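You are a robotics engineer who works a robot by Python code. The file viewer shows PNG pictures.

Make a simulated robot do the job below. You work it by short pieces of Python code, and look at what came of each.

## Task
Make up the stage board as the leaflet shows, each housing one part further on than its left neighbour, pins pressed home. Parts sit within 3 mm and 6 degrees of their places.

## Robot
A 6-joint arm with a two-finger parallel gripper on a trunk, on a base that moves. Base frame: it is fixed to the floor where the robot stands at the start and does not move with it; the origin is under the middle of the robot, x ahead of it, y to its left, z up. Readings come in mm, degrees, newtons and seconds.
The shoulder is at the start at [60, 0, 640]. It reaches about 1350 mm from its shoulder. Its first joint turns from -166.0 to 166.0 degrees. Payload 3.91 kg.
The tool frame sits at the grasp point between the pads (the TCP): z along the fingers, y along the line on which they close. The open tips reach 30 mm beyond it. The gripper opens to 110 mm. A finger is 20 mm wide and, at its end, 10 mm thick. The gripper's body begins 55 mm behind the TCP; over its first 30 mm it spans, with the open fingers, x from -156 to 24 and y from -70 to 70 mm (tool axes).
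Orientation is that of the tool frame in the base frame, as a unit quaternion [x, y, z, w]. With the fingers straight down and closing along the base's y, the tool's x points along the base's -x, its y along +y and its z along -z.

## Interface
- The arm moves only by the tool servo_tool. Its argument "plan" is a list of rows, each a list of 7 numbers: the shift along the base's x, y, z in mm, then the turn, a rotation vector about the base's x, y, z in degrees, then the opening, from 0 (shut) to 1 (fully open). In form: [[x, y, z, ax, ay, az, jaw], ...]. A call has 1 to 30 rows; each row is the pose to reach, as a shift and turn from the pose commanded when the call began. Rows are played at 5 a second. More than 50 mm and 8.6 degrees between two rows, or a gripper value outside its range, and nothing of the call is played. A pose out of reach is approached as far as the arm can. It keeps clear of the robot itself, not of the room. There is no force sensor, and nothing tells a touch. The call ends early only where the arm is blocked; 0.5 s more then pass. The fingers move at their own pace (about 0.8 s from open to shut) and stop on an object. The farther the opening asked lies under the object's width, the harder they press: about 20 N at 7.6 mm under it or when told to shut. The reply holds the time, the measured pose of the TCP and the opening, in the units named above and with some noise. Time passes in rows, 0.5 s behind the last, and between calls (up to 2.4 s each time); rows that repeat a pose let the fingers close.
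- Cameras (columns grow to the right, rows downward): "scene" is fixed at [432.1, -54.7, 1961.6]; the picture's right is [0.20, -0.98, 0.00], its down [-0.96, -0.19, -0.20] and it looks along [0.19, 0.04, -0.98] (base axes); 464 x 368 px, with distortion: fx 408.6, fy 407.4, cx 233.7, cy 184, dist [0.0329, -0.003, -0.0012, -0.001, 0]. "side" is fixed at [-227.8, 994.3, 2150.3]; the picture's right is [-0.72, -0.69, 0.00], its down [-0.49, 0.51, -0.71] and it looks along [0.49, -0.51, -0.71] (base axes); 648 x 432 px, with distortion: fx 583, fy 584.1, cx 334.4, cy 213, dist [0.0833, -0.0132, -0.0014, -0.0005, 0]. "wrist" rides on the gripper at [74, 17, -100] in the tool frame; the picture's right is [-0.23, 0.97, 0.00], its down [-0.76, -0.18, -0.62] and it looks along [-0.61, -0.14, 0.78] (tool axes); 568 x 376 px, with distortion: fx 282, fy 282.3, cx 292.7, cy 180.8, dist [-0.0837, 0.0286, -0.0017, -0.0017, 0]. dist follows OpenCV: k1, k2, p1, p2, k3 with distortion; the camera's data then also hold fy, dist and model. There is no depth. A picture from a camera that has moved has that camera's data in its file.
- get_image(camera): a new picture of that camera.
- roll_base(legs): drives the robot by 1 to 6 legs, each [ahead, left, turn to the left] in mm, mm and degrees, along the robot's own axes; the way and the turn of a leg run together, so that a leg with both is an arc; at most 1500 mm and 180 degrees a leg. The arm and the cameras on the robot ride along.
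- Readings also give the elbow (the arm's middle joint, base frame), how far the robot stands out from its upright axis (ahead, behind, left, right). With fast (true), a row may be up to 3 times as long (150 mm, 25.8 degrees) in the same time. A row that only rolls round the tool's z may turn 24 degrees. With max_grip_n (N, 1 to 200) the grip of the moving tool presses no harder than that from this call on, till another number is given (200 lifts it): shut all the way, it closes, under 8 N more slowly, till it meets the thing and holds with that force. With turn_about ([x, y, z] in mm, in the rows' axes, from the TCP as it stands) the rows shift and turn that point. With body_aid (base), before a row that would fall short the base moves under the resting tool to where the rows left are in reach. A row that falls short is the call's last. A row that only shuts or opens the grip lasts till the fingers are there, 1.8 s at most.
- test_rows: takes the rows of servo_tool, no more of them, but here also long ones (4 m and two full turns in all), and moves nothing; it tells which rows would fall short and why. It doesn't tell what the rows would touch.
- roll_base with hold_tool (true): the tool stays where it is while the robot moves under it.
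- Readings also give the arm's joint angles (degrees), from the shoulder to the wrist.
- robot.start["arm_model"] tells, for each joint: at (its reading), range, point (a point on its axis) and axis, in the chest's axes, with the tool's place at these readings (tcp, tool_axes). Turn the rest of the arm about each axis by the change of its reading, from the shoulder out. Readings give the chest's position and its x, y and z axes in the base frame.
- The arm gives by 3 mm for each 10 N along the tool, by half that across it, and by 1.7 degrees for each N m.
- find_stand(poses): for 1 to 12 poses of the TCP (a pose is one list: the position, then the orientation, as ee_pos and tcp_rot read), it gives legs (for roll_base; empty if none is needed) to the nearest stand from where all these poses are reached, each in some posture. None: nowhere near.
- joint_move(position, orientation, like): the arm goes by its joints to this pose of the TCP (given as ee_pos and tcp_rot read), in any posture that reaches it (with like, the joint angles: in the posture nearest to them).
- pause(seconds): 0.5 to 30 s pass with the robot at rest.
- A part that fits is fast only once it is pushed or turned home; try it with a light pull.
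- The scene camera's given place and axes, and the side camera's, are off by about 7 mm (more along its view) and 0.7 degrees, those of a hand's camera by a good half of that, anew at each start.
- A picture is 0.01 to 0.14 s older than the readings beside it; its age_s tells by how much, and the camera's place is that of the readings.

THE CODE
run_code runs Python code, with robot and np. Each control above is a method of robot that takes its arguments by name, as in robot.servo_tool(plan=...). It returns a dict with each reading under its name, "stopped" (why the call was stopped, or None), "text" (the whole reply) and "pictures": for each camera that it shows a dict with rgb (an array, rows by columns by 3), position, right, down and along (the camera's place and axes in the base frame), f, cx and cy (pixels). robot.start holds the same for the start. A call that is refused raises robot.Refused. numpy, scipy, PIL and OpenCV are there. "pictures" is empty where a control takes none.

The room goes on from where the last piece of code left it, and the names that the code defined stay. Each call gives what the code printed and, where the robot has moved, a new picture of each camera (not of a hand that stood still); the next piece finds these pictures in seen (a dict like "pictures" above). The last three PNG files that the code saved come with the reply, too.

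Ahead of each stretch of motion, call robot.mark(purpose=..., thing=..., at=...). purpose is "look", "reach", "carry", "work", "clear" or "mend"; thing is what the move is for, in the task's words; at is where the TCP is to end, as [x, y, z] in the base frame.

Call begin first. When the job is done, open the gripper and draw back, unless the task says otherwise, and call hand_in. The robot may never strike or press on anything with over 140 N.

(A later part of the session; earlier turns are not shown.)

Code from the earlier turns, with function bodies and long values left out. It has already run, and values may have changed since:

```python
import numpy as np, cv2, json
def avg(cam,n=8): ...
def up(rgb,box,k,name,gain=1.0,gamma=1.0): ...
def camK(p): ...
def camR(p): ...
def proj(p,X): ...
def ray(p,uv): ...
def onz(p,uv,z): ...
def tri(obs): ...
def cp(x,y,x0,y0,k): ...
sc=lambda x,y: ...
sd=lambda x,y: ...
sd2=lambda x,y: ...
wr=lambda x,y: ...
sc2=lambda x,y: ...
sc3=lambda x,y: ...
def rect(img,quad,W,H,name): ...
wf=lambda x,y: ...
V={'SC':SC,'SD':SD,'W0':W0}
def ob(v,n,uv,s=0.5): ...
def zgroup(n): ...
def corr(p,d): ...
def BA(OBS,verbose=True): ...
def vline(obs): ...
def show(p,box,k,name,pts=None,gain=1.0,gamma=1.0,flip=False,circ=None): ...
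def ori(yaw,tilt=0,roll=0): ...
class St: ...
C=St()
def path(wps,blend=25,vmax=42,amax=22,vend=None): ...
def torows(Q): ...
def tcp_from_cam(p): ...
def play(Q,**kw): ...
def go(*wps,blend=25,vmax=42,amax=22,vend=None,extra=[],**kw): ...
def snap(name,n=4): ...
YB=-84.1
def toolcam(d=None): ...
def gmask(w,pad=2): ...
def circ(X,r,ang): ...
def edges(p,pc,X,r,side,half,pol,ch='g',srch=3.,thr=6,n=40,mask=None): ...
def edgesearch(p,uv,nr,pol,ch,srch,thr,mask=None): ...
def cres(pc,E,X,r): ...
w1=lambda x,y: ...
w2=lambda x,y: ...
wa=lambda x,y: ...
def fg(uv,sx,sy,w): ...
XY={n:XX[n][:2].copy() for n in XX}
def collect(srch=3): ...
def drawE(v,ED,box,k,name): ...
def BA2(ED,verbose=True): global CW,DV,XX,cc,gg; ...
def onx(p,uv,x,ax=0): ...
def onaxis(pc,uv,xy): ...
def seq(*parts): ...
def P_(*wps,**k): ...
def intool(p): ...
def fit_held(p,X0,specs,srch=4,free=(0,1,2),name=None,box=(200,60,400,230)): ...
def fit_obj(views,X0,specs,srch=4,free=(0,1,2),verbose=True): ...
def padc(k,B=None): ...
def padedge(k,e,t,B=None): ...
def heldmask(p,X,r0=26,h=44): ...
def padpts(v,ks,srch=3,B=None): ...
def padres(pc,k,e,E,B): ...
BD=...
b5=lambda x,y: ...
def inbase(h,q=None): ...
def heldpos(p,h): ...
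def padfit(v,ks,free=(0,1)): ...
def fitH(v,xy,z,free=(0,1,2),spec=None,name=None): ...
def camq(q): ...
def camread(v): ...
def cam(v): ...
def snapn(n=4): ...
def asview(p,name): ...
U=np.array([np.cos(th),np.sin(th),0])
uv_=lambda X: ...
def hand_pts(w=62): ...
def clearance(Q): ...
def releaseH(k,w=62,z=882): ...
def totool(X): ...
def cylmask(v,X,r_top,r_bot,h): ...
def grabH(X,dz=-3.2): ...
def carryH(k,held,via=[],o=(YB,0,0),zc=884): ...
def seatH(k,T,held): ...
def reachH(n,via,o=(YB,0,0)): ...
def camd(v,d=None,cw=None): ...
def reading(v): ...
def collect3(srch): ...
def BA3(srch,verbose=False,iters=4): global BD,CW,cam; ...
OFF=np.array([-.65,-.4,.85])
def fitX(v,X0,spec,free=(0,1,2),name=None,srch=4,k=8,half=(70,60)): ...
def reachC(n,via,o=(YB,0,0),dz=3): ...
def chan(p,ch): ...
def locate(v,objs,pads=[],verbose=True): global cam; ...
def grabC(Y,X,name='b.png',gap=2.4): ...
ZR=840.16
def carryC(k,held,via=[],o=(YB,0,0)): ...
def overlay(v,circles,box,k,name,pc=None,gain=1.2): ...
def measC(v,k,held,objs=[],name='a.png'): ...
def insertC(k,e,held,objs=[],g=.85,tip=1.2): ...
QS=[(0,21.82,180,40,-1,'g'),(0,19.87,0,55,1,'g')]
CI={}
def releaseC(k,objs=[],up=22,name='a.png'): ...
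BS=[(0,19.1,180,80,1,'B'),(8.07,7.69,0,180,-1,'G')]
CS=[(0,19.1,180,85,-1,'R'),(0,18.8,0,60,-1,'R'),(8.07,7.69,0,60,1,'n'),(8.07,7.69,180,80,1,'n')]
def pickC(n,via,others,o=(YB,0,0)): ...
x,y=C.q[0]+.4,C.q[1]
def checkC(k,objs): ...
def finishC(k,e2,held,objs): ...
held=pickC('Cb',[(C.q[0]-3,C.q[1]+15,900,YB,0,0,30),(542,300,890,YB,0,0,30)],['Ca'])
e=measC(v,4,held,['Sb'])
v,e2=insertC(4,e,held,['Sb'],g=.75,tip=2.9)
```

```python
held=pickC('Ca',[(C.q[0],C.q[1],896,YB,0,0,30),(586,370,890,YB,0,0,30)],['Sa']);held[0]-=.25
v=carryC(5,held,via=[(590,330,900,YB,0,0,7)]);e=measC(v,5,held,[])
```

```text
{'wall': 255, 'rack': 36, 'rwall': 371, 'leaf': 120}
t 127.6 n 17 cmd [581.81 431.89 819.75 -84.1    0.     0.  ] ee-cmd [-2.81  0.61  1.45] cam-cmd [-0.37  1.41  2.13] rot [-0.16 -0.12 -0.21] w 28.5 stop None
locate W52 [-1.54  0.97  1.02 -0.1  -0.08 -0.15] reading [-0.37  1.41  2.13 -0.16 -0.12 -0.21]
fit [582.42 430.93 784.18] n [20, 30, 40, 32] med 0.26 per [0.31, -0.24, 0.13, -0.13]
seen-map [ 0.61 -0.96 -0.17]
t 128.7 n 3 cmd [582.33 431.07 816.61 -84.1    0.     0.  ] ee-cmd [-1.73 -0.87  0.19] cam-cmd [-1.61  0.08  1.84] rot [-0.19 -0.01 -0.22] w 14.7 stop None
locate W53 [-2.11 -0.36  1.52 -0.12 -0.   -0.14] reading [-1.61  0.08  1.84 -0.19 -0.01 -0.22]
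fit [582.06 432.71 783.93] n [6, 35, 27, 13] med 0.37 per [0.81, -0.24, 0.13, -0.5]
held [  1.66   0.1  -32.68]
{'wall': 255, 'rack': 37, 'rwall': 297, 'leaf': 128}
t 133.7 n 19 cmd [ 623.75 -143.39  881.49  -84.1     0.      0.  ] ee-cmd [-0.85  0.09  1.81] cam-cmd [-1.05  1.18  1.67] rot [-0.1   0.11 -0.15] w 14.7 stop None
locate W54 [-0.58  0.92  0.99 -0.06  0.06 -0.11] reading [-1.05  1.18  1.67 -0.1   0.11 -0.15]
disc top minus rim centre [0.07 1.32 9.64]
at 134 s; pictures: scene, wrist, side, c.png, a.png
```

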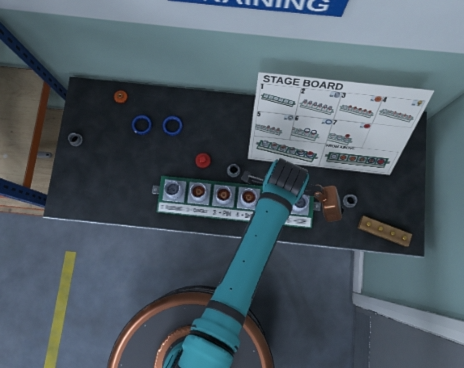

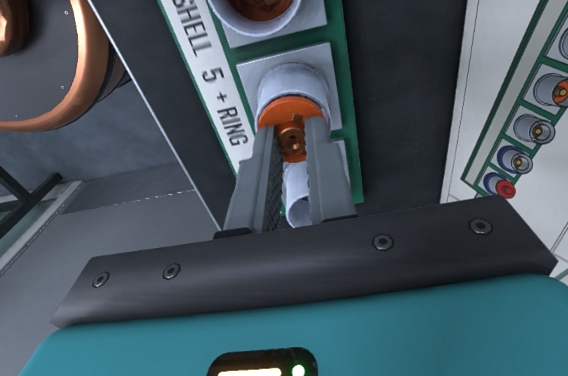

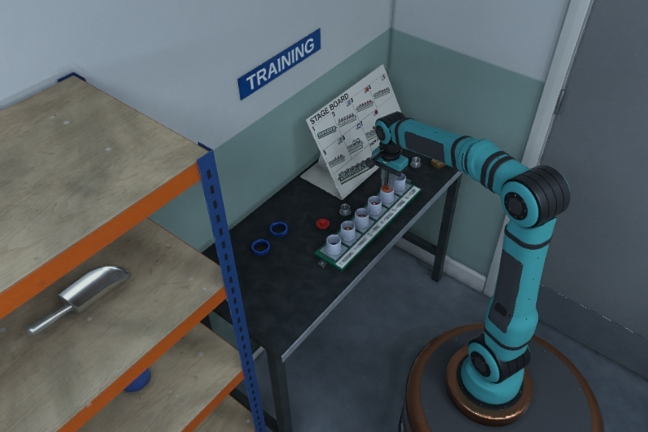

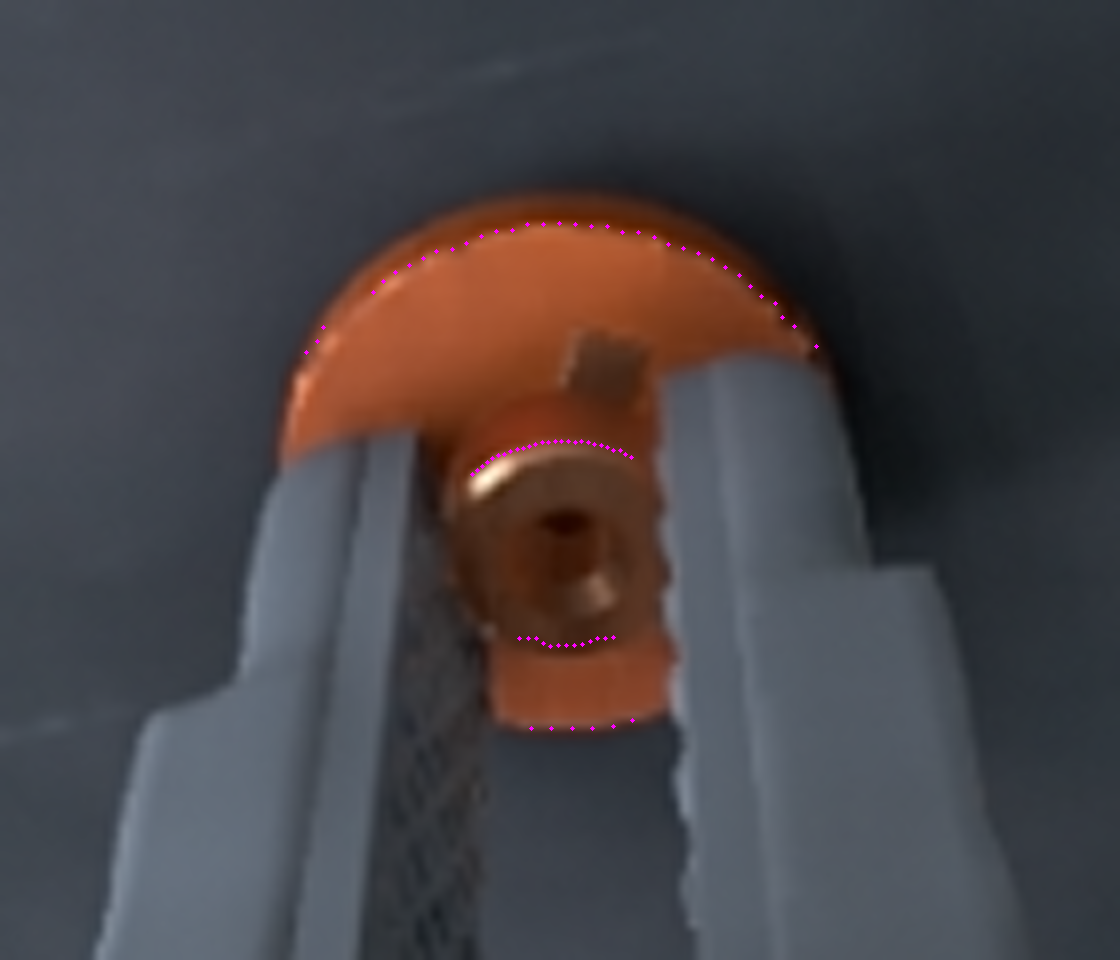

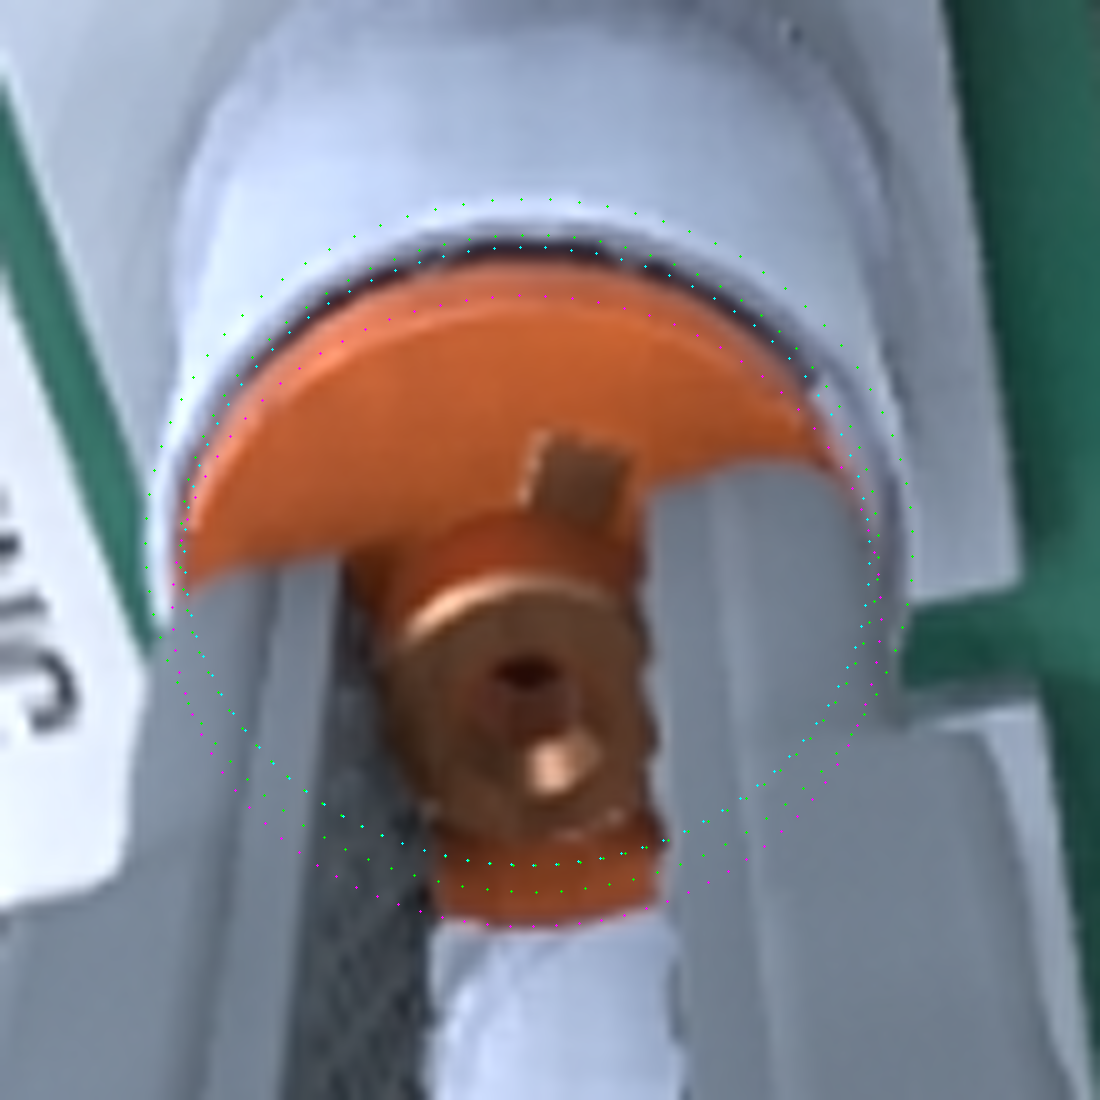

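```python
v,e2=insertC(5,e,held,[],g=.7,tip=2.9)
finishC(5,e2,held,[])
```

```text
t 135.1 n 5 cmd [ 623.7  -144.31  872.07  -84.1     0.      0.  ] ee-cmd [-2.1  -0.39  0.73] cam-cmd [-0.21  1.57  0.04] rot [-0.07  0.13 -0.22] w 14.7 stop None
locate W55 [-0.68  0.28  0.58 -0.06  0.09 -0.14] reading [-0.21  1.57  0.04 -0.07  0.13 -0.22]
disc top minus rim centre [-0.08 -0.24 -0.2 ]
tips over rim 2.480838299526795
t 135.6 n 1 cmd [ 623.7  -144.31  872.07  -84.1     0.      0.  ] ee-cmd [-2.3  -0.09  0.53] cam-cmd [-0.41  1.92 -0.18] rot [-0.04  0.18 -0.22] w 30.6 stop None
locate W56 [-0.87  0.6   0.38 -0.04  0.13 -0.15] reading [-0.41  1.92 -0.18 -0.04  0.18 -0.22]
fit [ 623.76 -143.02  839.78] n [32, 38] med 0.12 per [-0.12, -0.07]
fit [ 623.75 -143.2   839.4 ] n [32, 38] med 0.12 per [0.0, -0.0]
housing moved [ 0.04 -0.02] rim height 43.09454202122731
fit [ 623.8  -142.67  813.98] n [33, 34] med 0.25 per [-0.13, 0.62]
contact rel housing [  0.04   0.35 -25.8 ] housing rel pad [0.43 0.65]
at 136 s; pictures: scene, wrist, side, b.png, a.png
```

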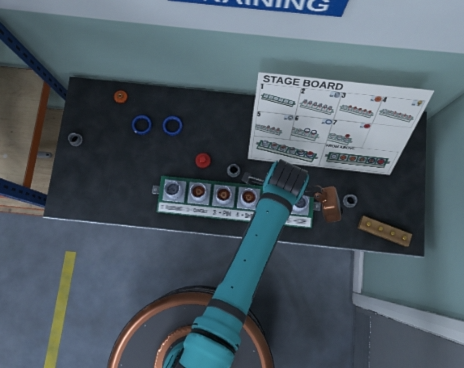

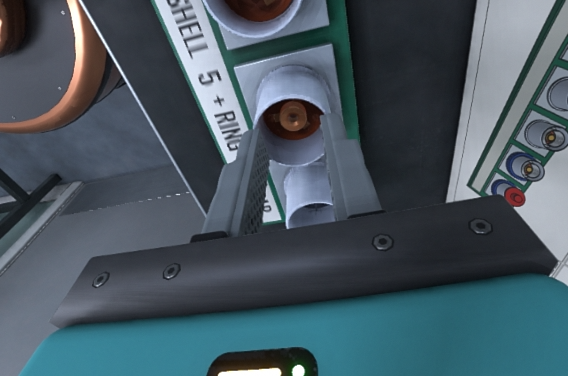

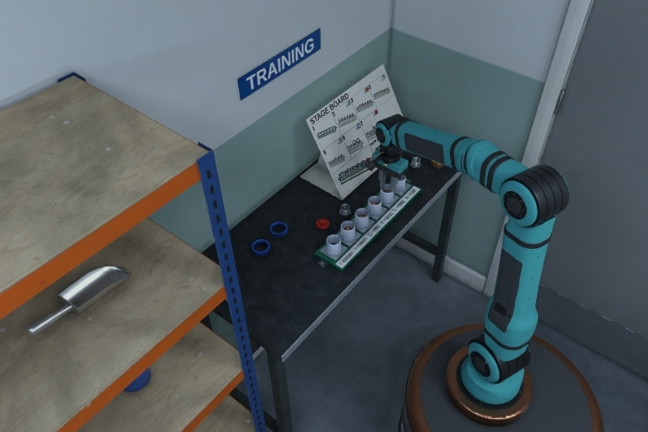

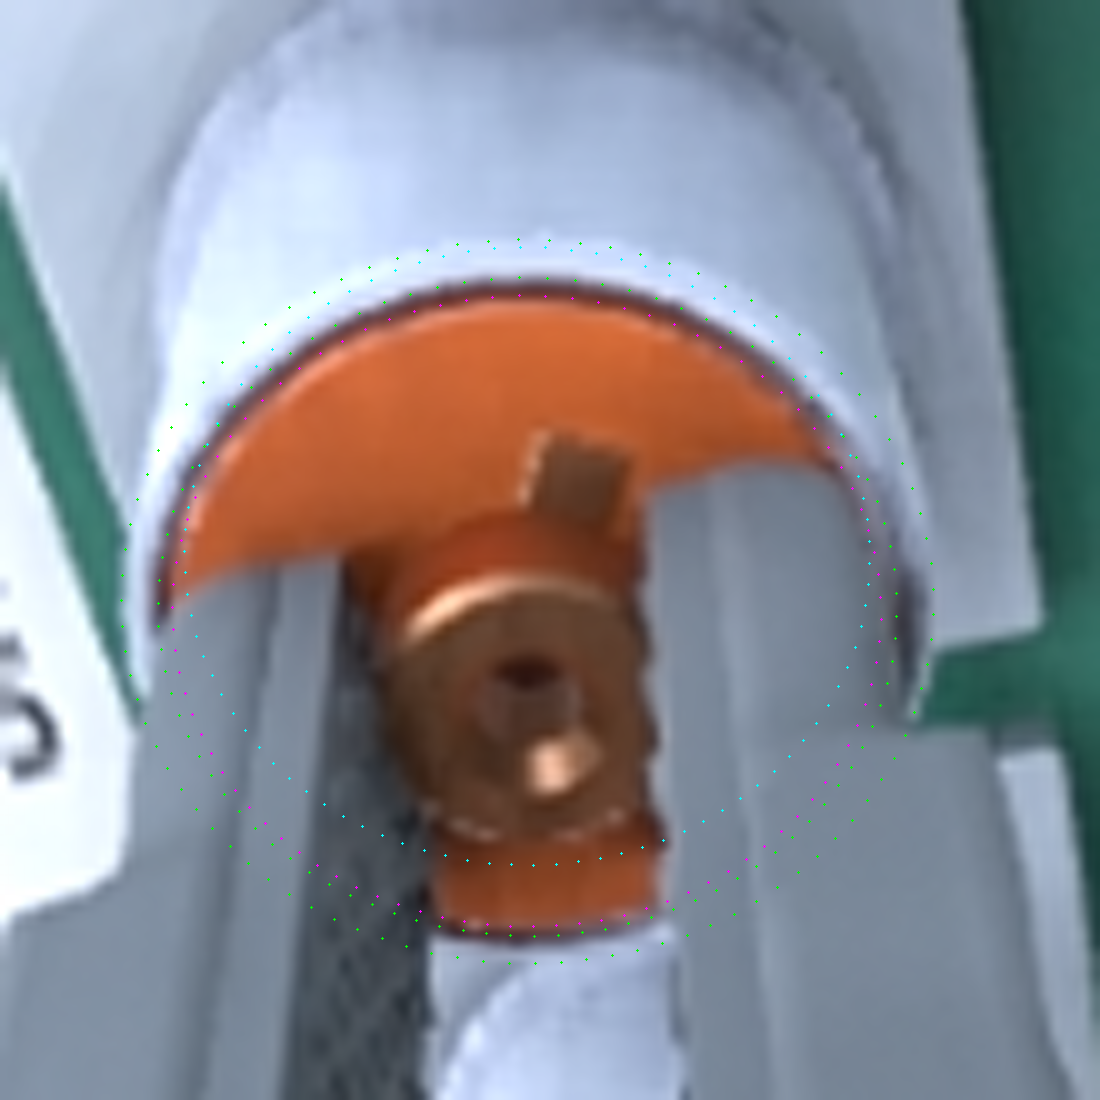

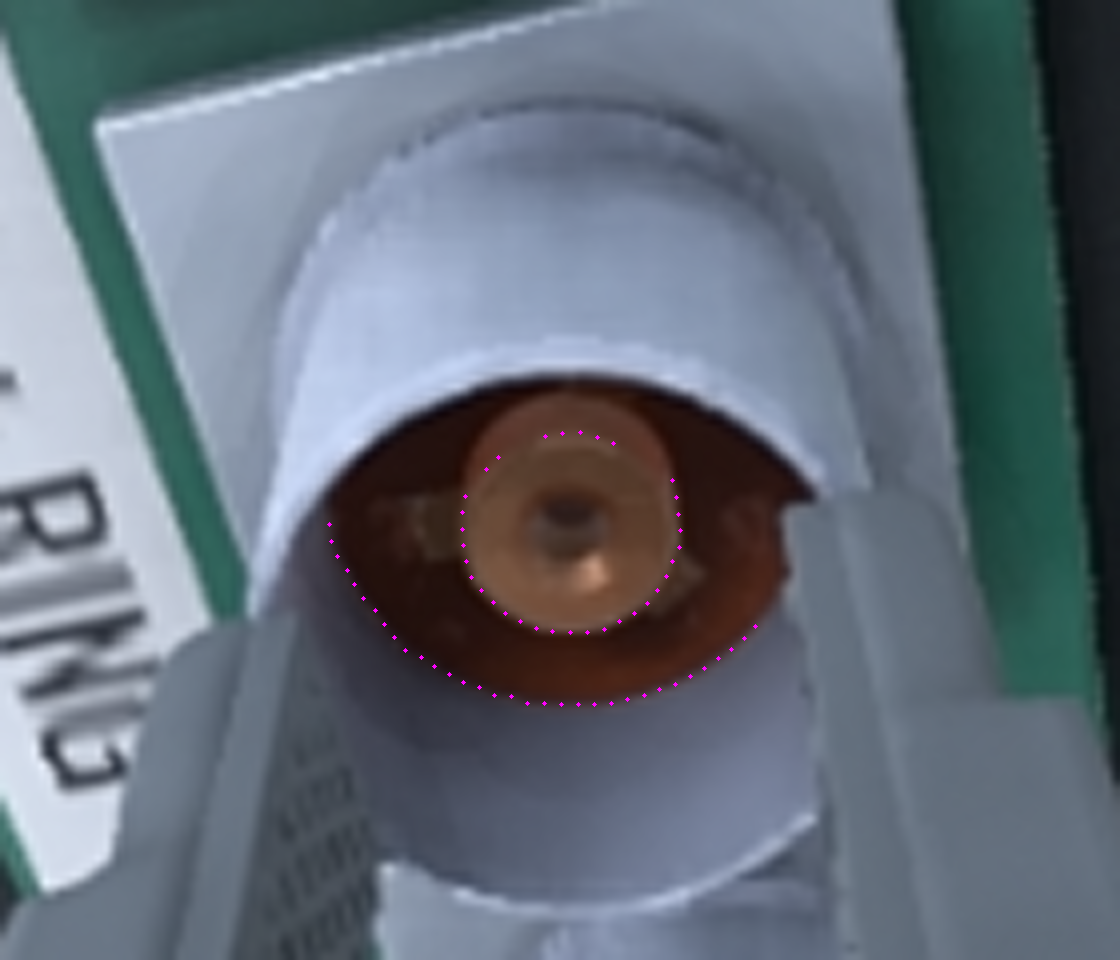

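```python
o=(YB,0,4);X=np.r_[XY['Ce'],785.2]-OFF;T=X+[0,0,2.8]-30*ori(*o)[:,2]
robot.mark(purpose='reach',thing='contact',at=[round(a) for a in T])
Q=path([(C.q[0],C.q[1],896,YB,0,0,30),(690,140,893,YB,0,1,30),(T[0]-22,T[1]-18,872,*o,30),(T[0]-2,T[1],T[2]+22,*o,28),(T[0]-1,T[1],T[2]+3,*o,28)],blend=30,vend=8);print(len(Q),clearance(Q));play(Q)
v=snapn();d=locate(v,['Ce','Ra']);Y=fitX(v,np.r_[XY['Ce'],785.2]-d[:3],CS,free=(0,1),name='a.png');print('seen-map',Y-X)
```

```text
19 {'wall': 10, 'rack': 120, 'rwall': 296, 'leaf': 68}
t 140.6 n 19 cmd [843.95 373.05 820.08 -84.1    0.     4.  ] ee-cmd [-1.45 -2.05  1.12] cam-cmd [-0.45 -2.67  0.55] rot [-0.05 -0.01 -0.23] w 28.7 stop None
locate W57 [-0.25 -1.24  0.49 -0.03 -0.01 -0.15] reading [-0.45 -2.67  0.55 -0.05 -0.01 -0.23]
fit [846.68 374.43 784.71] n [20, 37, 39, 35] med 0.38 per [0.31, 0.01, 0.52, 0.42]
seen-map [-0.35  1.16  0.36]
at 141 s; pictures: scene, wrist, side, a.png
```

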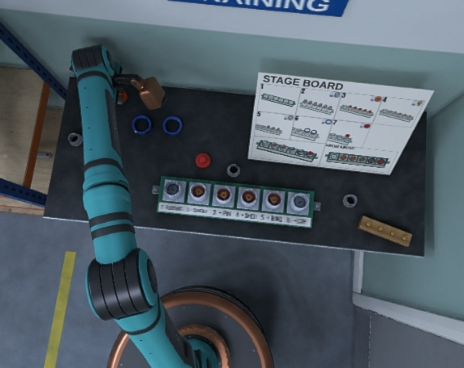

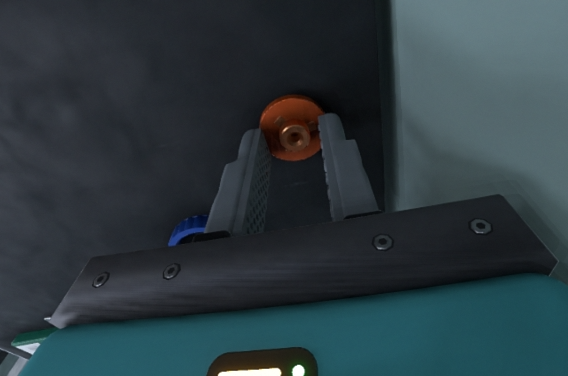

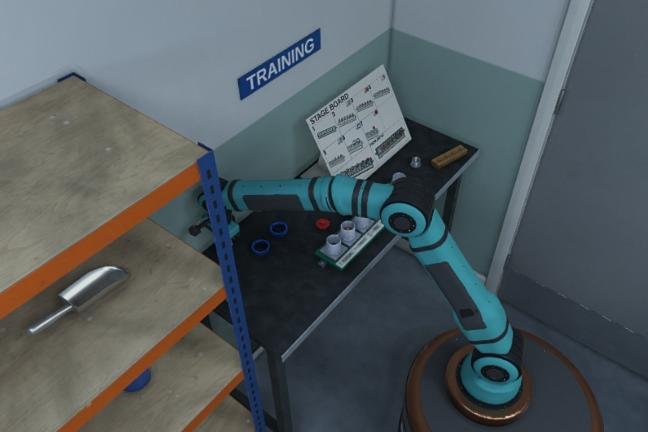

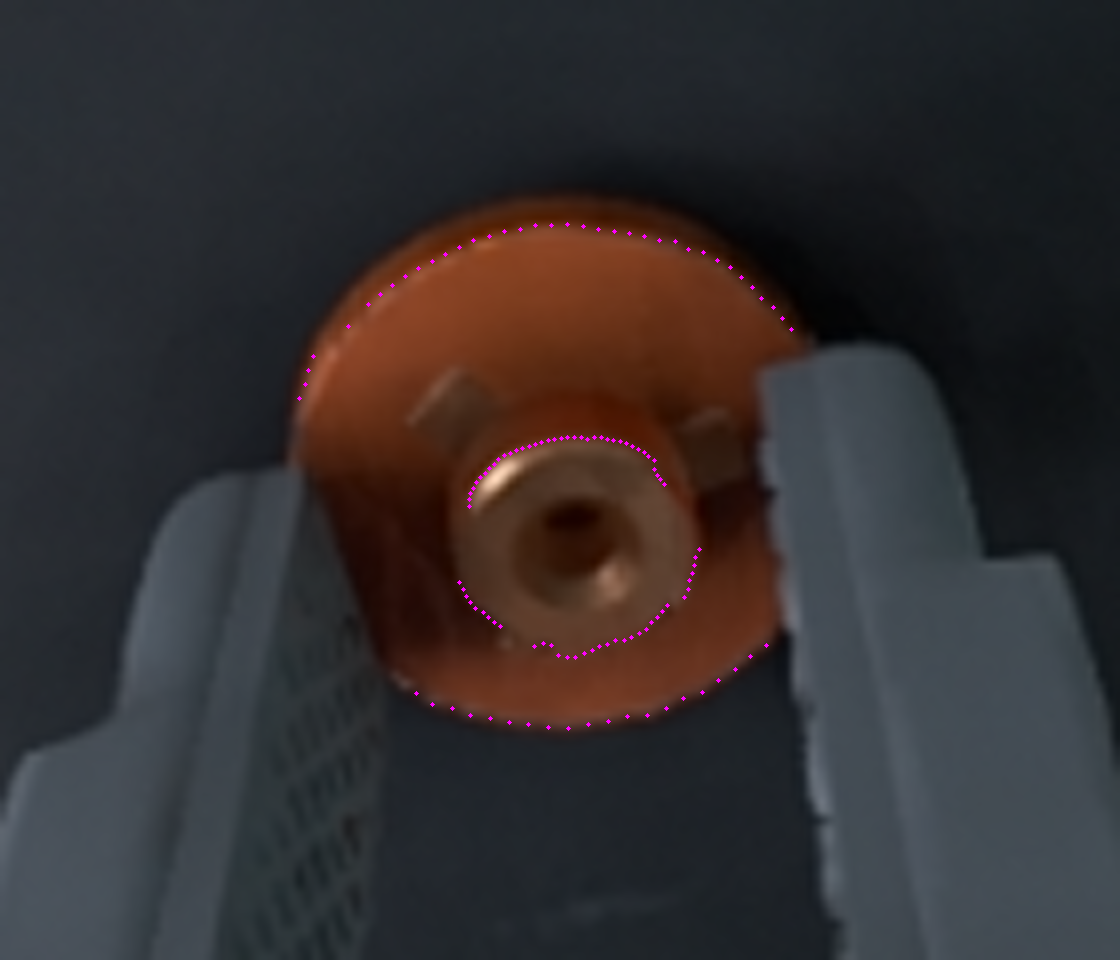

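```python
T=X+.75*(Y-X)+[0,0,2.7]-30*ori(*o)[:,2]
play(seq(P_((*T,*o,26),amax=3),('jaw',7)));v=snapn();d2=locate(v,['Ra'])
Y=fitX(v,np.r_[Y[:2],785.2-.5*(d[2]+d2[2])],CS,free=(0,1),name='c.png');held=totool(Y);print(held)
held[0]-=.25;held[1]=0
T=np.r_[XY['Q6'],ZR+6.5+3.5]-OFF-inbase(held,np.r_[0,0,0,YB,0,0])
robot.mark(purpose='carry',thing='contact',at=[round(T[0]),round(T[1]),872])
x,y=C.q[:2]
Q=path([(x-3,y,850,*o,7),(x-40,y-50,893,YB,0,3,7),(670,110,902,YB,0,0,7),(T[0],T[1],902,YB,0,0,7),(*T,YB,0,0,7)],blend=25,vend=8);print(len(Q),clearance(Q));play(Q);v=snapn()
e=measC(v,6,held,['Sc'][:0])
```

```text
t 141.5 n 3 cmd [844.69 373.92 817.25 -84.1    0.     4.  ] ee-cmd [-1.49 -1.92  1.35] cam-cmd [-0.21 -1.2   1.77] rot [-0.2   0.07 -0.21] w 15.4 stop None
locate W58 [-0.17 -1.24  1.64 -0.14  0.05 -0.12] reading [-0.21 -1.2   1.77 -0.2   0.07 -0.21]
fit [846.29 374.79 784.14] n [6, 34, 30, 14] med 0.37 per [0.37, -0.34, 0.16, -0.62]
[  0.7    0.64 -33.15]
20 {'wall': 10, 'rack': 119, 'rwall': 225, 'leaf': 68}
t 146.8 n 20 cmd [ 631.45 -214.6   882.46  -84.1     0.      0.  ] ee-cmd [-2.35 -1.    0.04] cam-cmd [-2.79 -0.15  1.38] rot [ 0.04 -0.07 -0.2 ] w 15.4 stop None
locate W59 [-2.01 -0.57  0.59  0.01 -0.05 -0.14] reading [-2.79 -0.15  1.38  0.04 -0.07 -0.2 ]
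disc top minus rim centre [-1.36 -0.17  9.74]
at 147 s; pictures: scene, wrist, side, c.png, a.png
```

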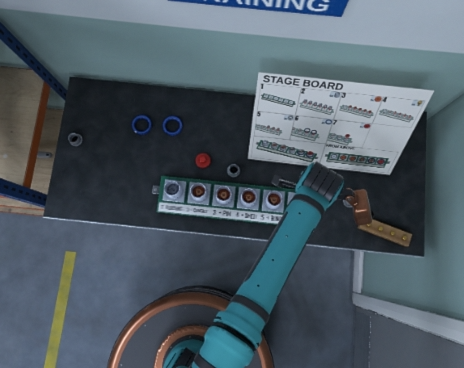

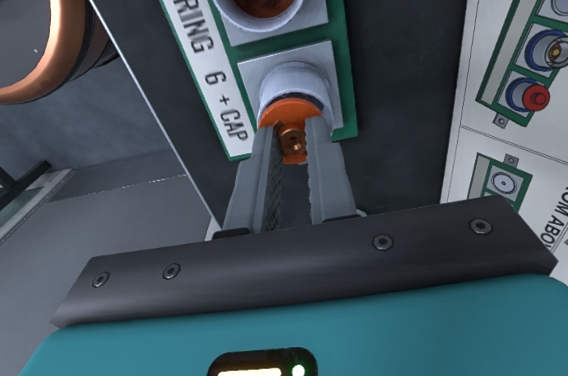

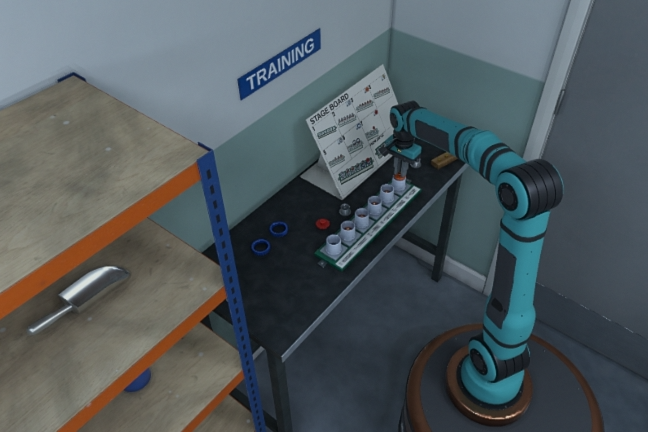

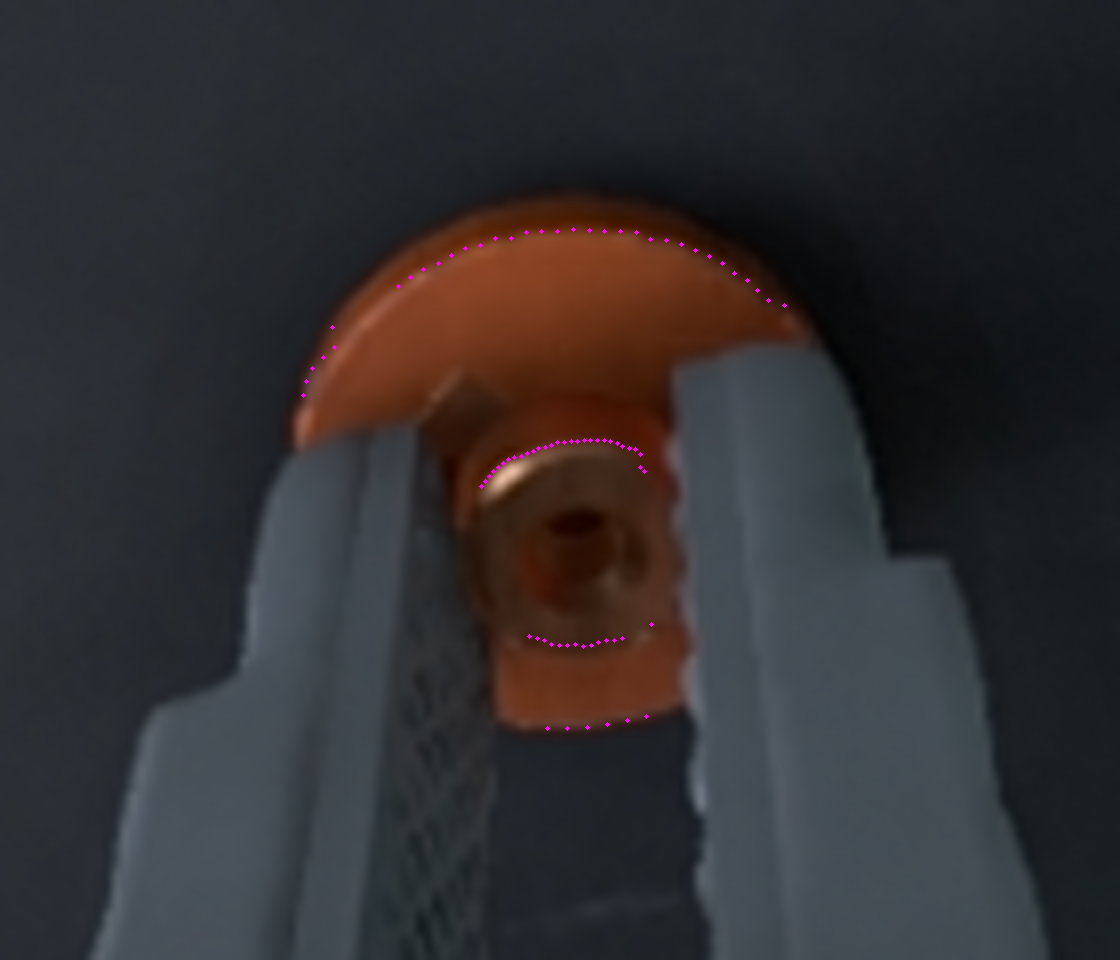

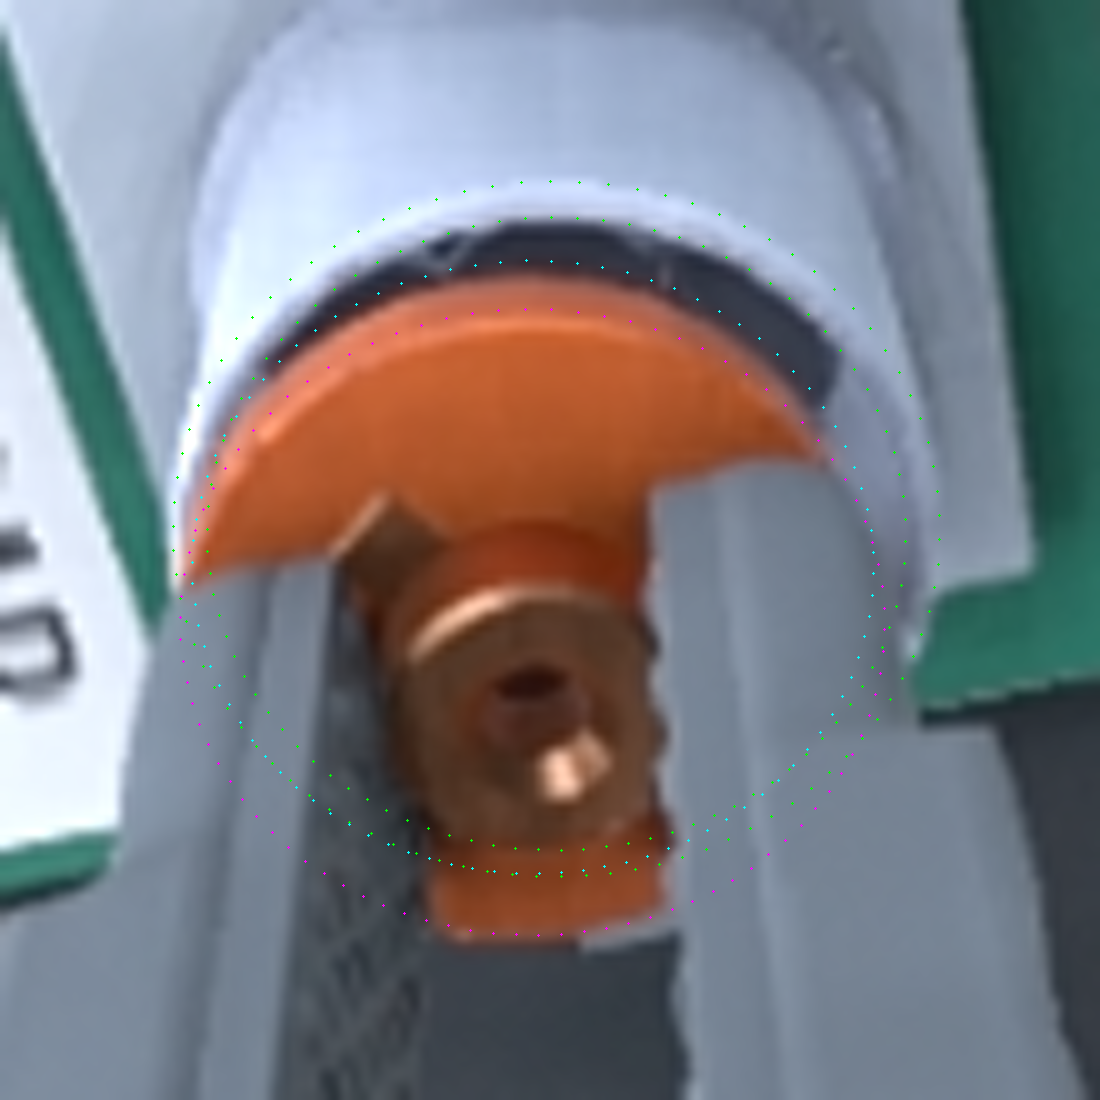

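```python
held[0]-=.2;held[1]+=.2;e[:2]+=[-.2,-.2]
v,e2=insertC(6,e,held,[],g=.75,tip=2.9)
finishC(6,e2,held,[])
```

```text
t 148.2 n 5 cmd [ 632.62 -214.33  872.47  -84.1     0.      0.  ] ee-cmd [-2.22 -0.87  1.63] cam-cmd [-2.23 -0.66  1.84] rot [-0.09 -0.1  -0.13] w 15.4 stop None
locate W60 [-1.35 -0.46  1.04 -0.06 -0.07 -0.09] reading [-2.23 -0.66  1.84 -0.09 -0.1  -0.13]
disc top minus rim centre [ 0.3 -0.   0.2]
tips over rim 3.348674534537558
t 148.8 n 1 cmd [ 632.62 -214.33  872.47  -84.1     0.      0.  ] ee-cmd [-2.62 -0.77  1.43] cam-cmd [-2.51 -0.6   1.69] rot [-0.05 -0.05 -0.13] w 30.3 stop None
locate W61 [-1.7  -0.34  0.94 -0.03 -0.04 -0.09] reading [-2.51 -0.6   1.69 -0.05 -0.05 -0.13]
fit [ 631.68 -214.37  839.22] n [34, 36] med 0.12 per [0.11, 0.03]
fit [ 631.71 -214.3   839.36] n [34, 36] med 0.11 per [-0.0, 0.01]
housing moved [-0.78 -0.15] rim height 43.6031346842866
fit [ 631.71 -214.21  813.42] n [35, 30] med 0.28 per [-0.14, 0.51]
contact rel housing [  0.03   0.16 -25.8 ] housing rel pad [0.16 0.1 ]
at 149 s; pictures: scene, wrist, side, b.png, a.png
```

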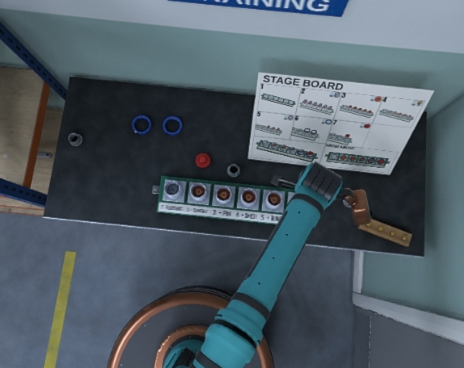

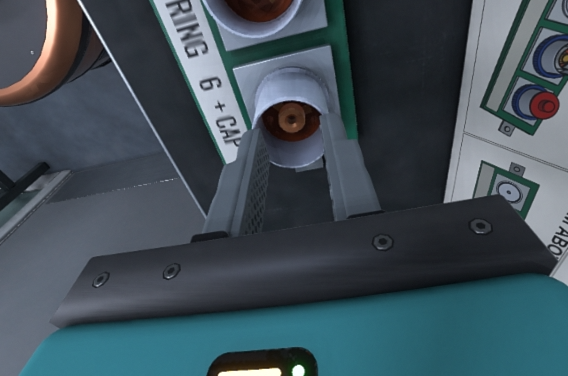

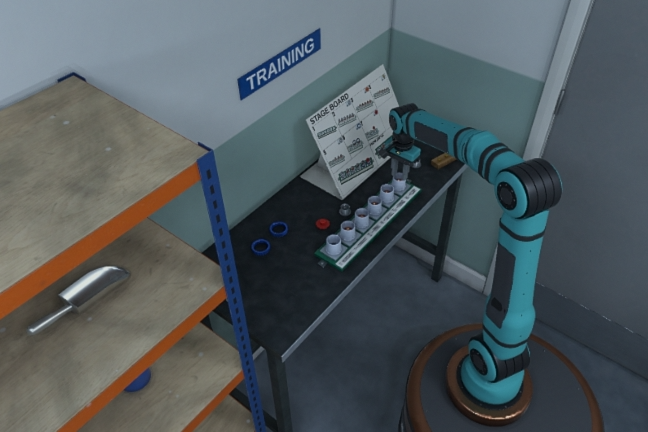

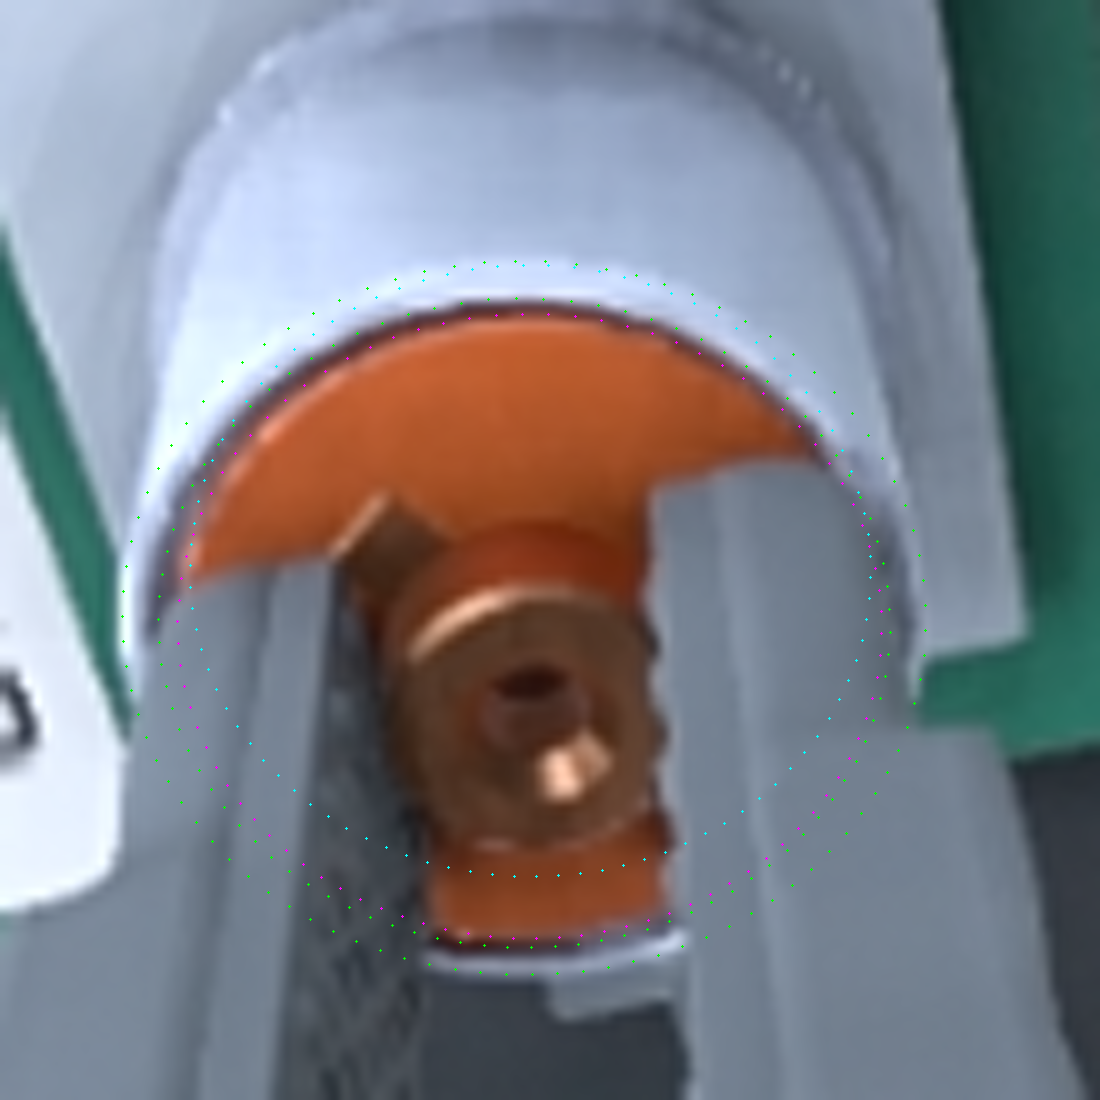

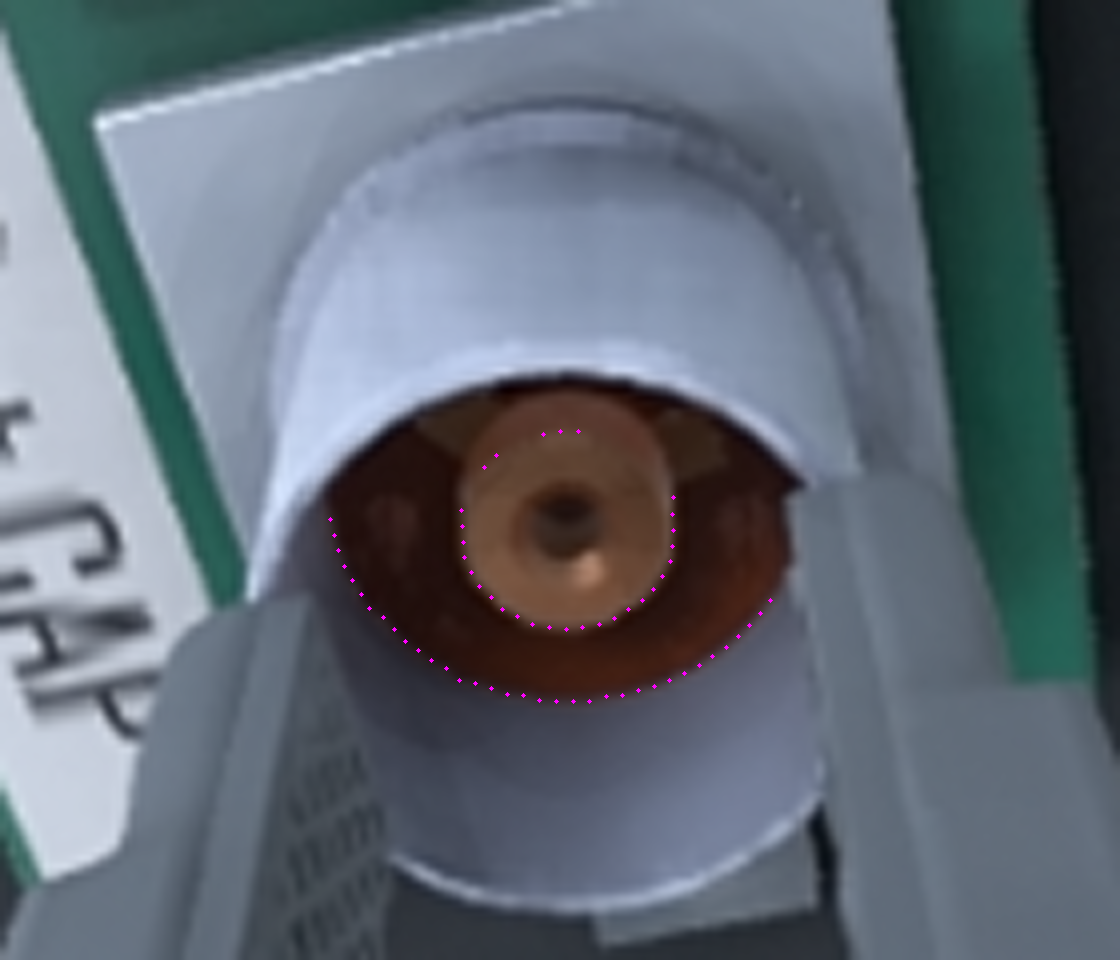

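```python
pc=cam('SD')
for a in[(391,28.5),(392,10),(388,70)]:
    d_=ray(pc,a)[0];t=(939-pc['position']@U)/(d_@U);print('corner',uv_(pc['position']+t*d_))
for a in[(372,261),(360,250),(362,288)]: print('door frame',uv_(onz(cam('SC'),a,0)),uv_(onz(cam('SC'),a,80)))
YP=-168
for n in('Pa','Pd'): print(n,clearance([np.r_[XY[n],822,YP,0,0,22]]))
x,y=XY['Pa']
robot.mark(purpose='reach',thing='pin',at=[round(x),round(y),825])
Q=path([(C.q[0],C.q[1],894,YB,0,0,30),(x+3,y+25,888,-160,0,0,34),(x,y,862,YP,0,0,34)],blend=25);print(clearance(Q),robot.test_rows(plan=torows(Q))['text']);play(Q);v=snapn(6)
show(V[v],(150,20,450,220),5,'a.png');
```

```text
corner [ 939.   -685.9  1091.35]
corner [ 939.   -683.08 1162.71]
corner [ 939.   -687.15  919.05]
door frame [ 490.95 -763.44    0.  ] [ 488.04 -736.52   80.  ]
door frame [ 536.45 -705.02    0.  ] [ 531.69 -680.48   80.  ]
door frame [ 361.91 -721.75    0.  ] [ 364.25 -696.53   80.  ]
Pa {'wall': 276, 'rack': 923, 'rwall': 114, 'leaf': 131}
Pd {'wall': 304, 'rack': 1000, 'rwall': 12, 'leaf': 155}
{'wall': 260, 'rack': 684, 'rwall': 114, 'leaf': 118} every row is in reach
t 152.0 n 13 cmd [ 610.2  -422.87  862.   -168.      0.      0.  ] ee-cmd [ 1.3  -1.93  0.8 ] cam-cmd [-0.19 -2.2   1.56] rot [0.08 0.04 0.04] w 33.3 stop None
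at 152 s; pictures: scene, wrist, side, a.png
```

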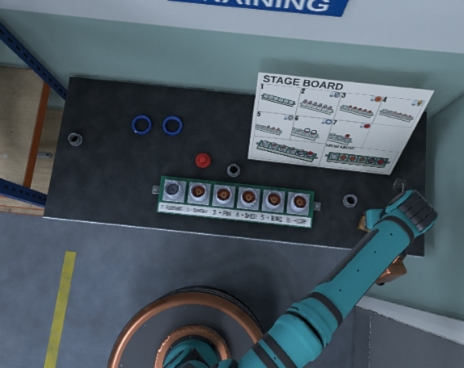

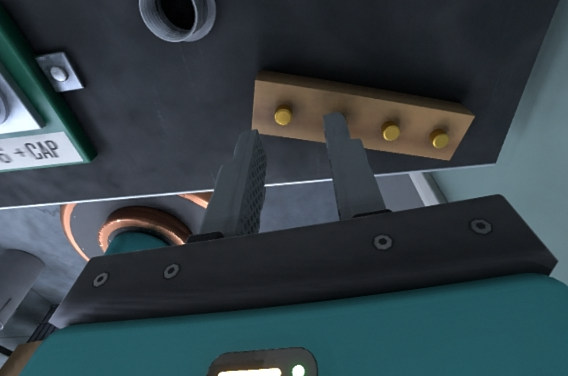

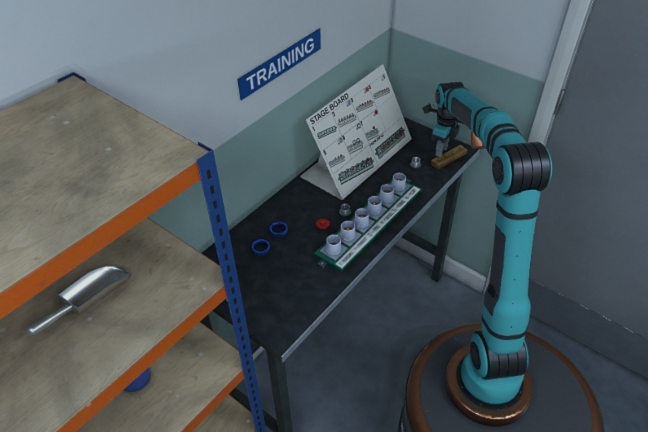

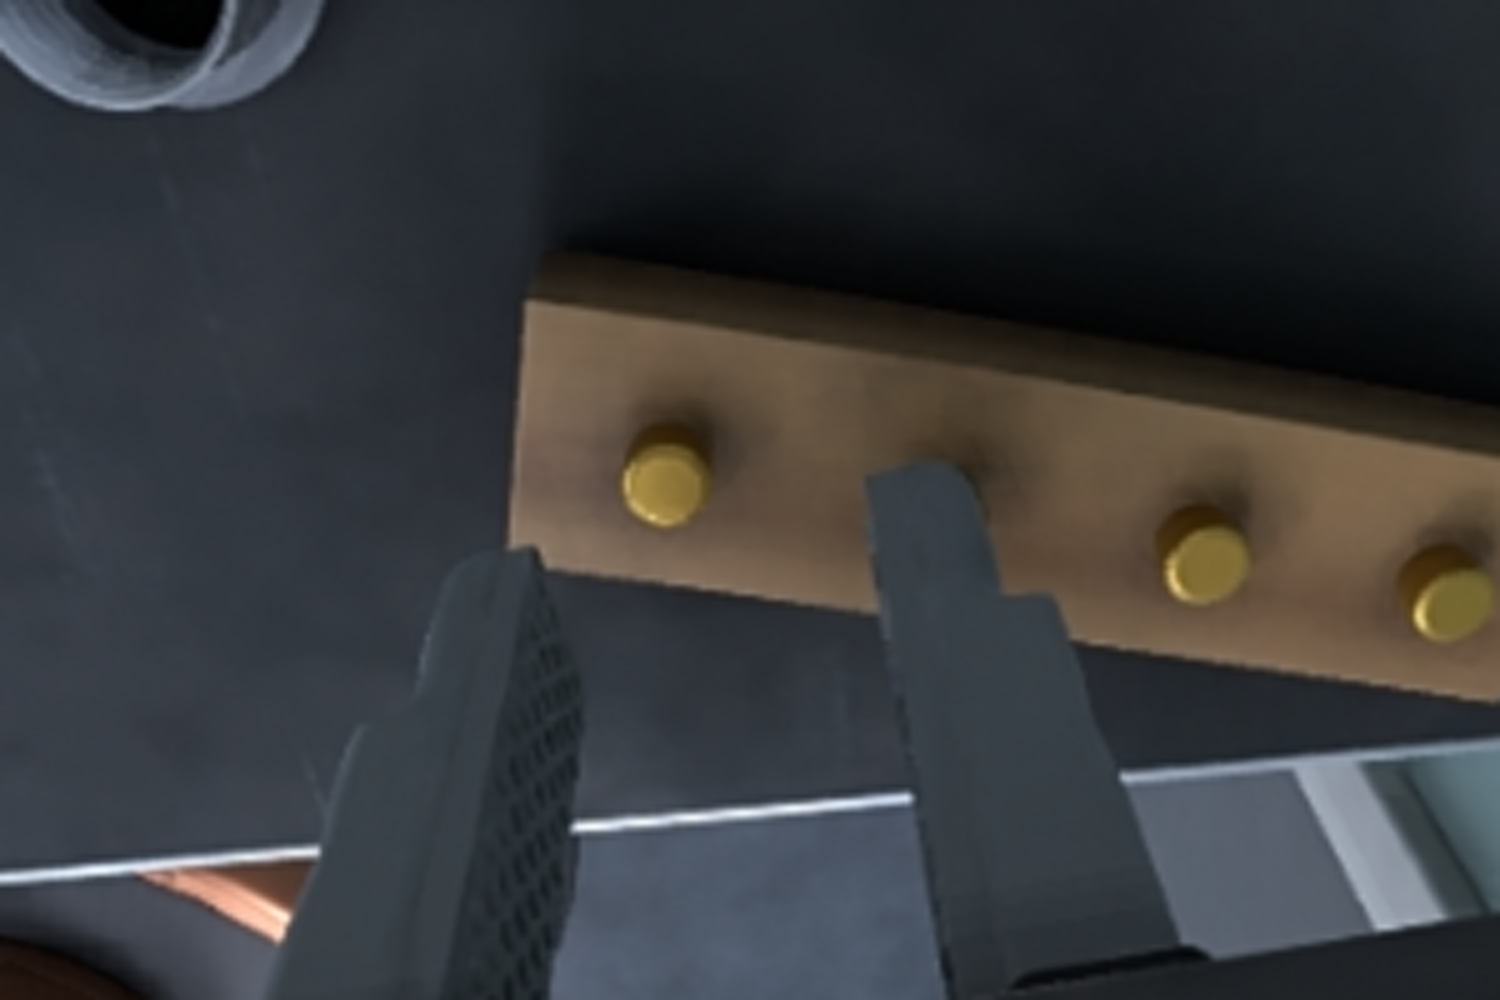

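```python
vp=v;pc=camd(vp,.65*reading(vp)+.35*np.r_[OFF,0,0,0]);f5=lambda x,y:cp(x,y,150,20,5)
show(V[vp],(240,60,320,150),14,'a.png',gain=1.5);show(V[vp],(370,85,490,170),11,'b.png',gain=1.6)
B0=onz(pc,f5(548,250),778.5);print('corner bottom',B0,'top',onaxis(pc,f5(525,300),B0[:2]))
nb=onz(pc,[f5(600,256),f5(1480,405)],778.5)
for z in(794,796,798,800,802):
    nt=onz(pc,[f5(525,300),f5(1490,453)],z);ft=onz(pc,[f5(560,573),f5(1490,700)],z);dr=(nt[1]-nt[0])/np.linalg.norm(nt[1]-nt[0]);n_=np.array([-dr[1],dr[0],0])
    print(z,'near top-bot',(nt-nb)@n_,'width',(nt-ft)@n_,'heads off centre',[np.round((onz(pc,[f5(665,487),f5(1208,568),f5(1452,606)],z+h)-(nt[0]+ft[0])/2)@n_,1) for h in(6,8,10)])
for z in(802,806,810): print(z,onz(pc,[f5(665,487),f5(1208,568),f5(1452,606)],z).round(1).tolist(),[onz(cam('SC'),sc2(*a),z-2).round(1).tolist() for a in[(708,487),(923,568),(1030,610)]])
```

```text
corner bottom [ 629.65 -402.55  778.5 ] top [ 629.93 -401.91  799.02]
794 near top-bot [-1.79 -1.13] width [37.08 36.94] heads off centre [array([-0.8, -1.2, -1.3]), array([ 0.2, -0.2, -0.3]), array([1.2, 0.8, 0.6])]
796 near top-bot [-1.09 -0.43] width [36.65 36.51] heads off centre [array([-0.7, -1.1, -1.2]), array([ 0.2, -0.2, -0.3]), array([1.2, 0.8, 0.7])]
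798 near top-bot [-0.39  0.27] width [36.21 36.08] heads off centre [array([-0.7, -1.1, -1.2]), array([ 0.3, -0.1, -0.2]), array([1.2, 0.9, 0.7])]
800 near top-bot [0.31 0.97] width [35.78 35.65] heads off centre [array([-0.6, -1. , -1.1]), array([ 0.3, -0.1, -0.2]), array([1.3, 0.9, 0.8])]
802 near top-bot [1.01 1.67] width [35.35 35.22] heads off centre [array([-0.6, -1. , -1.1]), array([ 0.4, -0. , -0.1]), array([1.3, 1. , 0.8])]
802 [[606.9, -417.7, 802.0], [594.8, -488.9, 802.0], [588.9, -524.0, 802.0]] [[609.8, -422.1, 800.0], [598.0, -491.8, 800.0], [591.7, -526.3, 800.0]]
806 [[608.9, -417.9, 806.0], [597.0, -487.4, 806.0], [591.2, -521.6, 806.0]] [[609.2, -420.9, 804.0], [597.4, -490.3, 804.0], [591.1, -524.7, 804.0]]
810 [[610.8, -418.1, 810.0], [599.2, -485.9, 810.0], [593.6, -519.2, 810.0]] [[608.6, -419.6, 808.0], [596.8, -488.8, 808.0], [590.5, -523.1, 808.0]]
at 152 s; pictures: a.png, b.png
```

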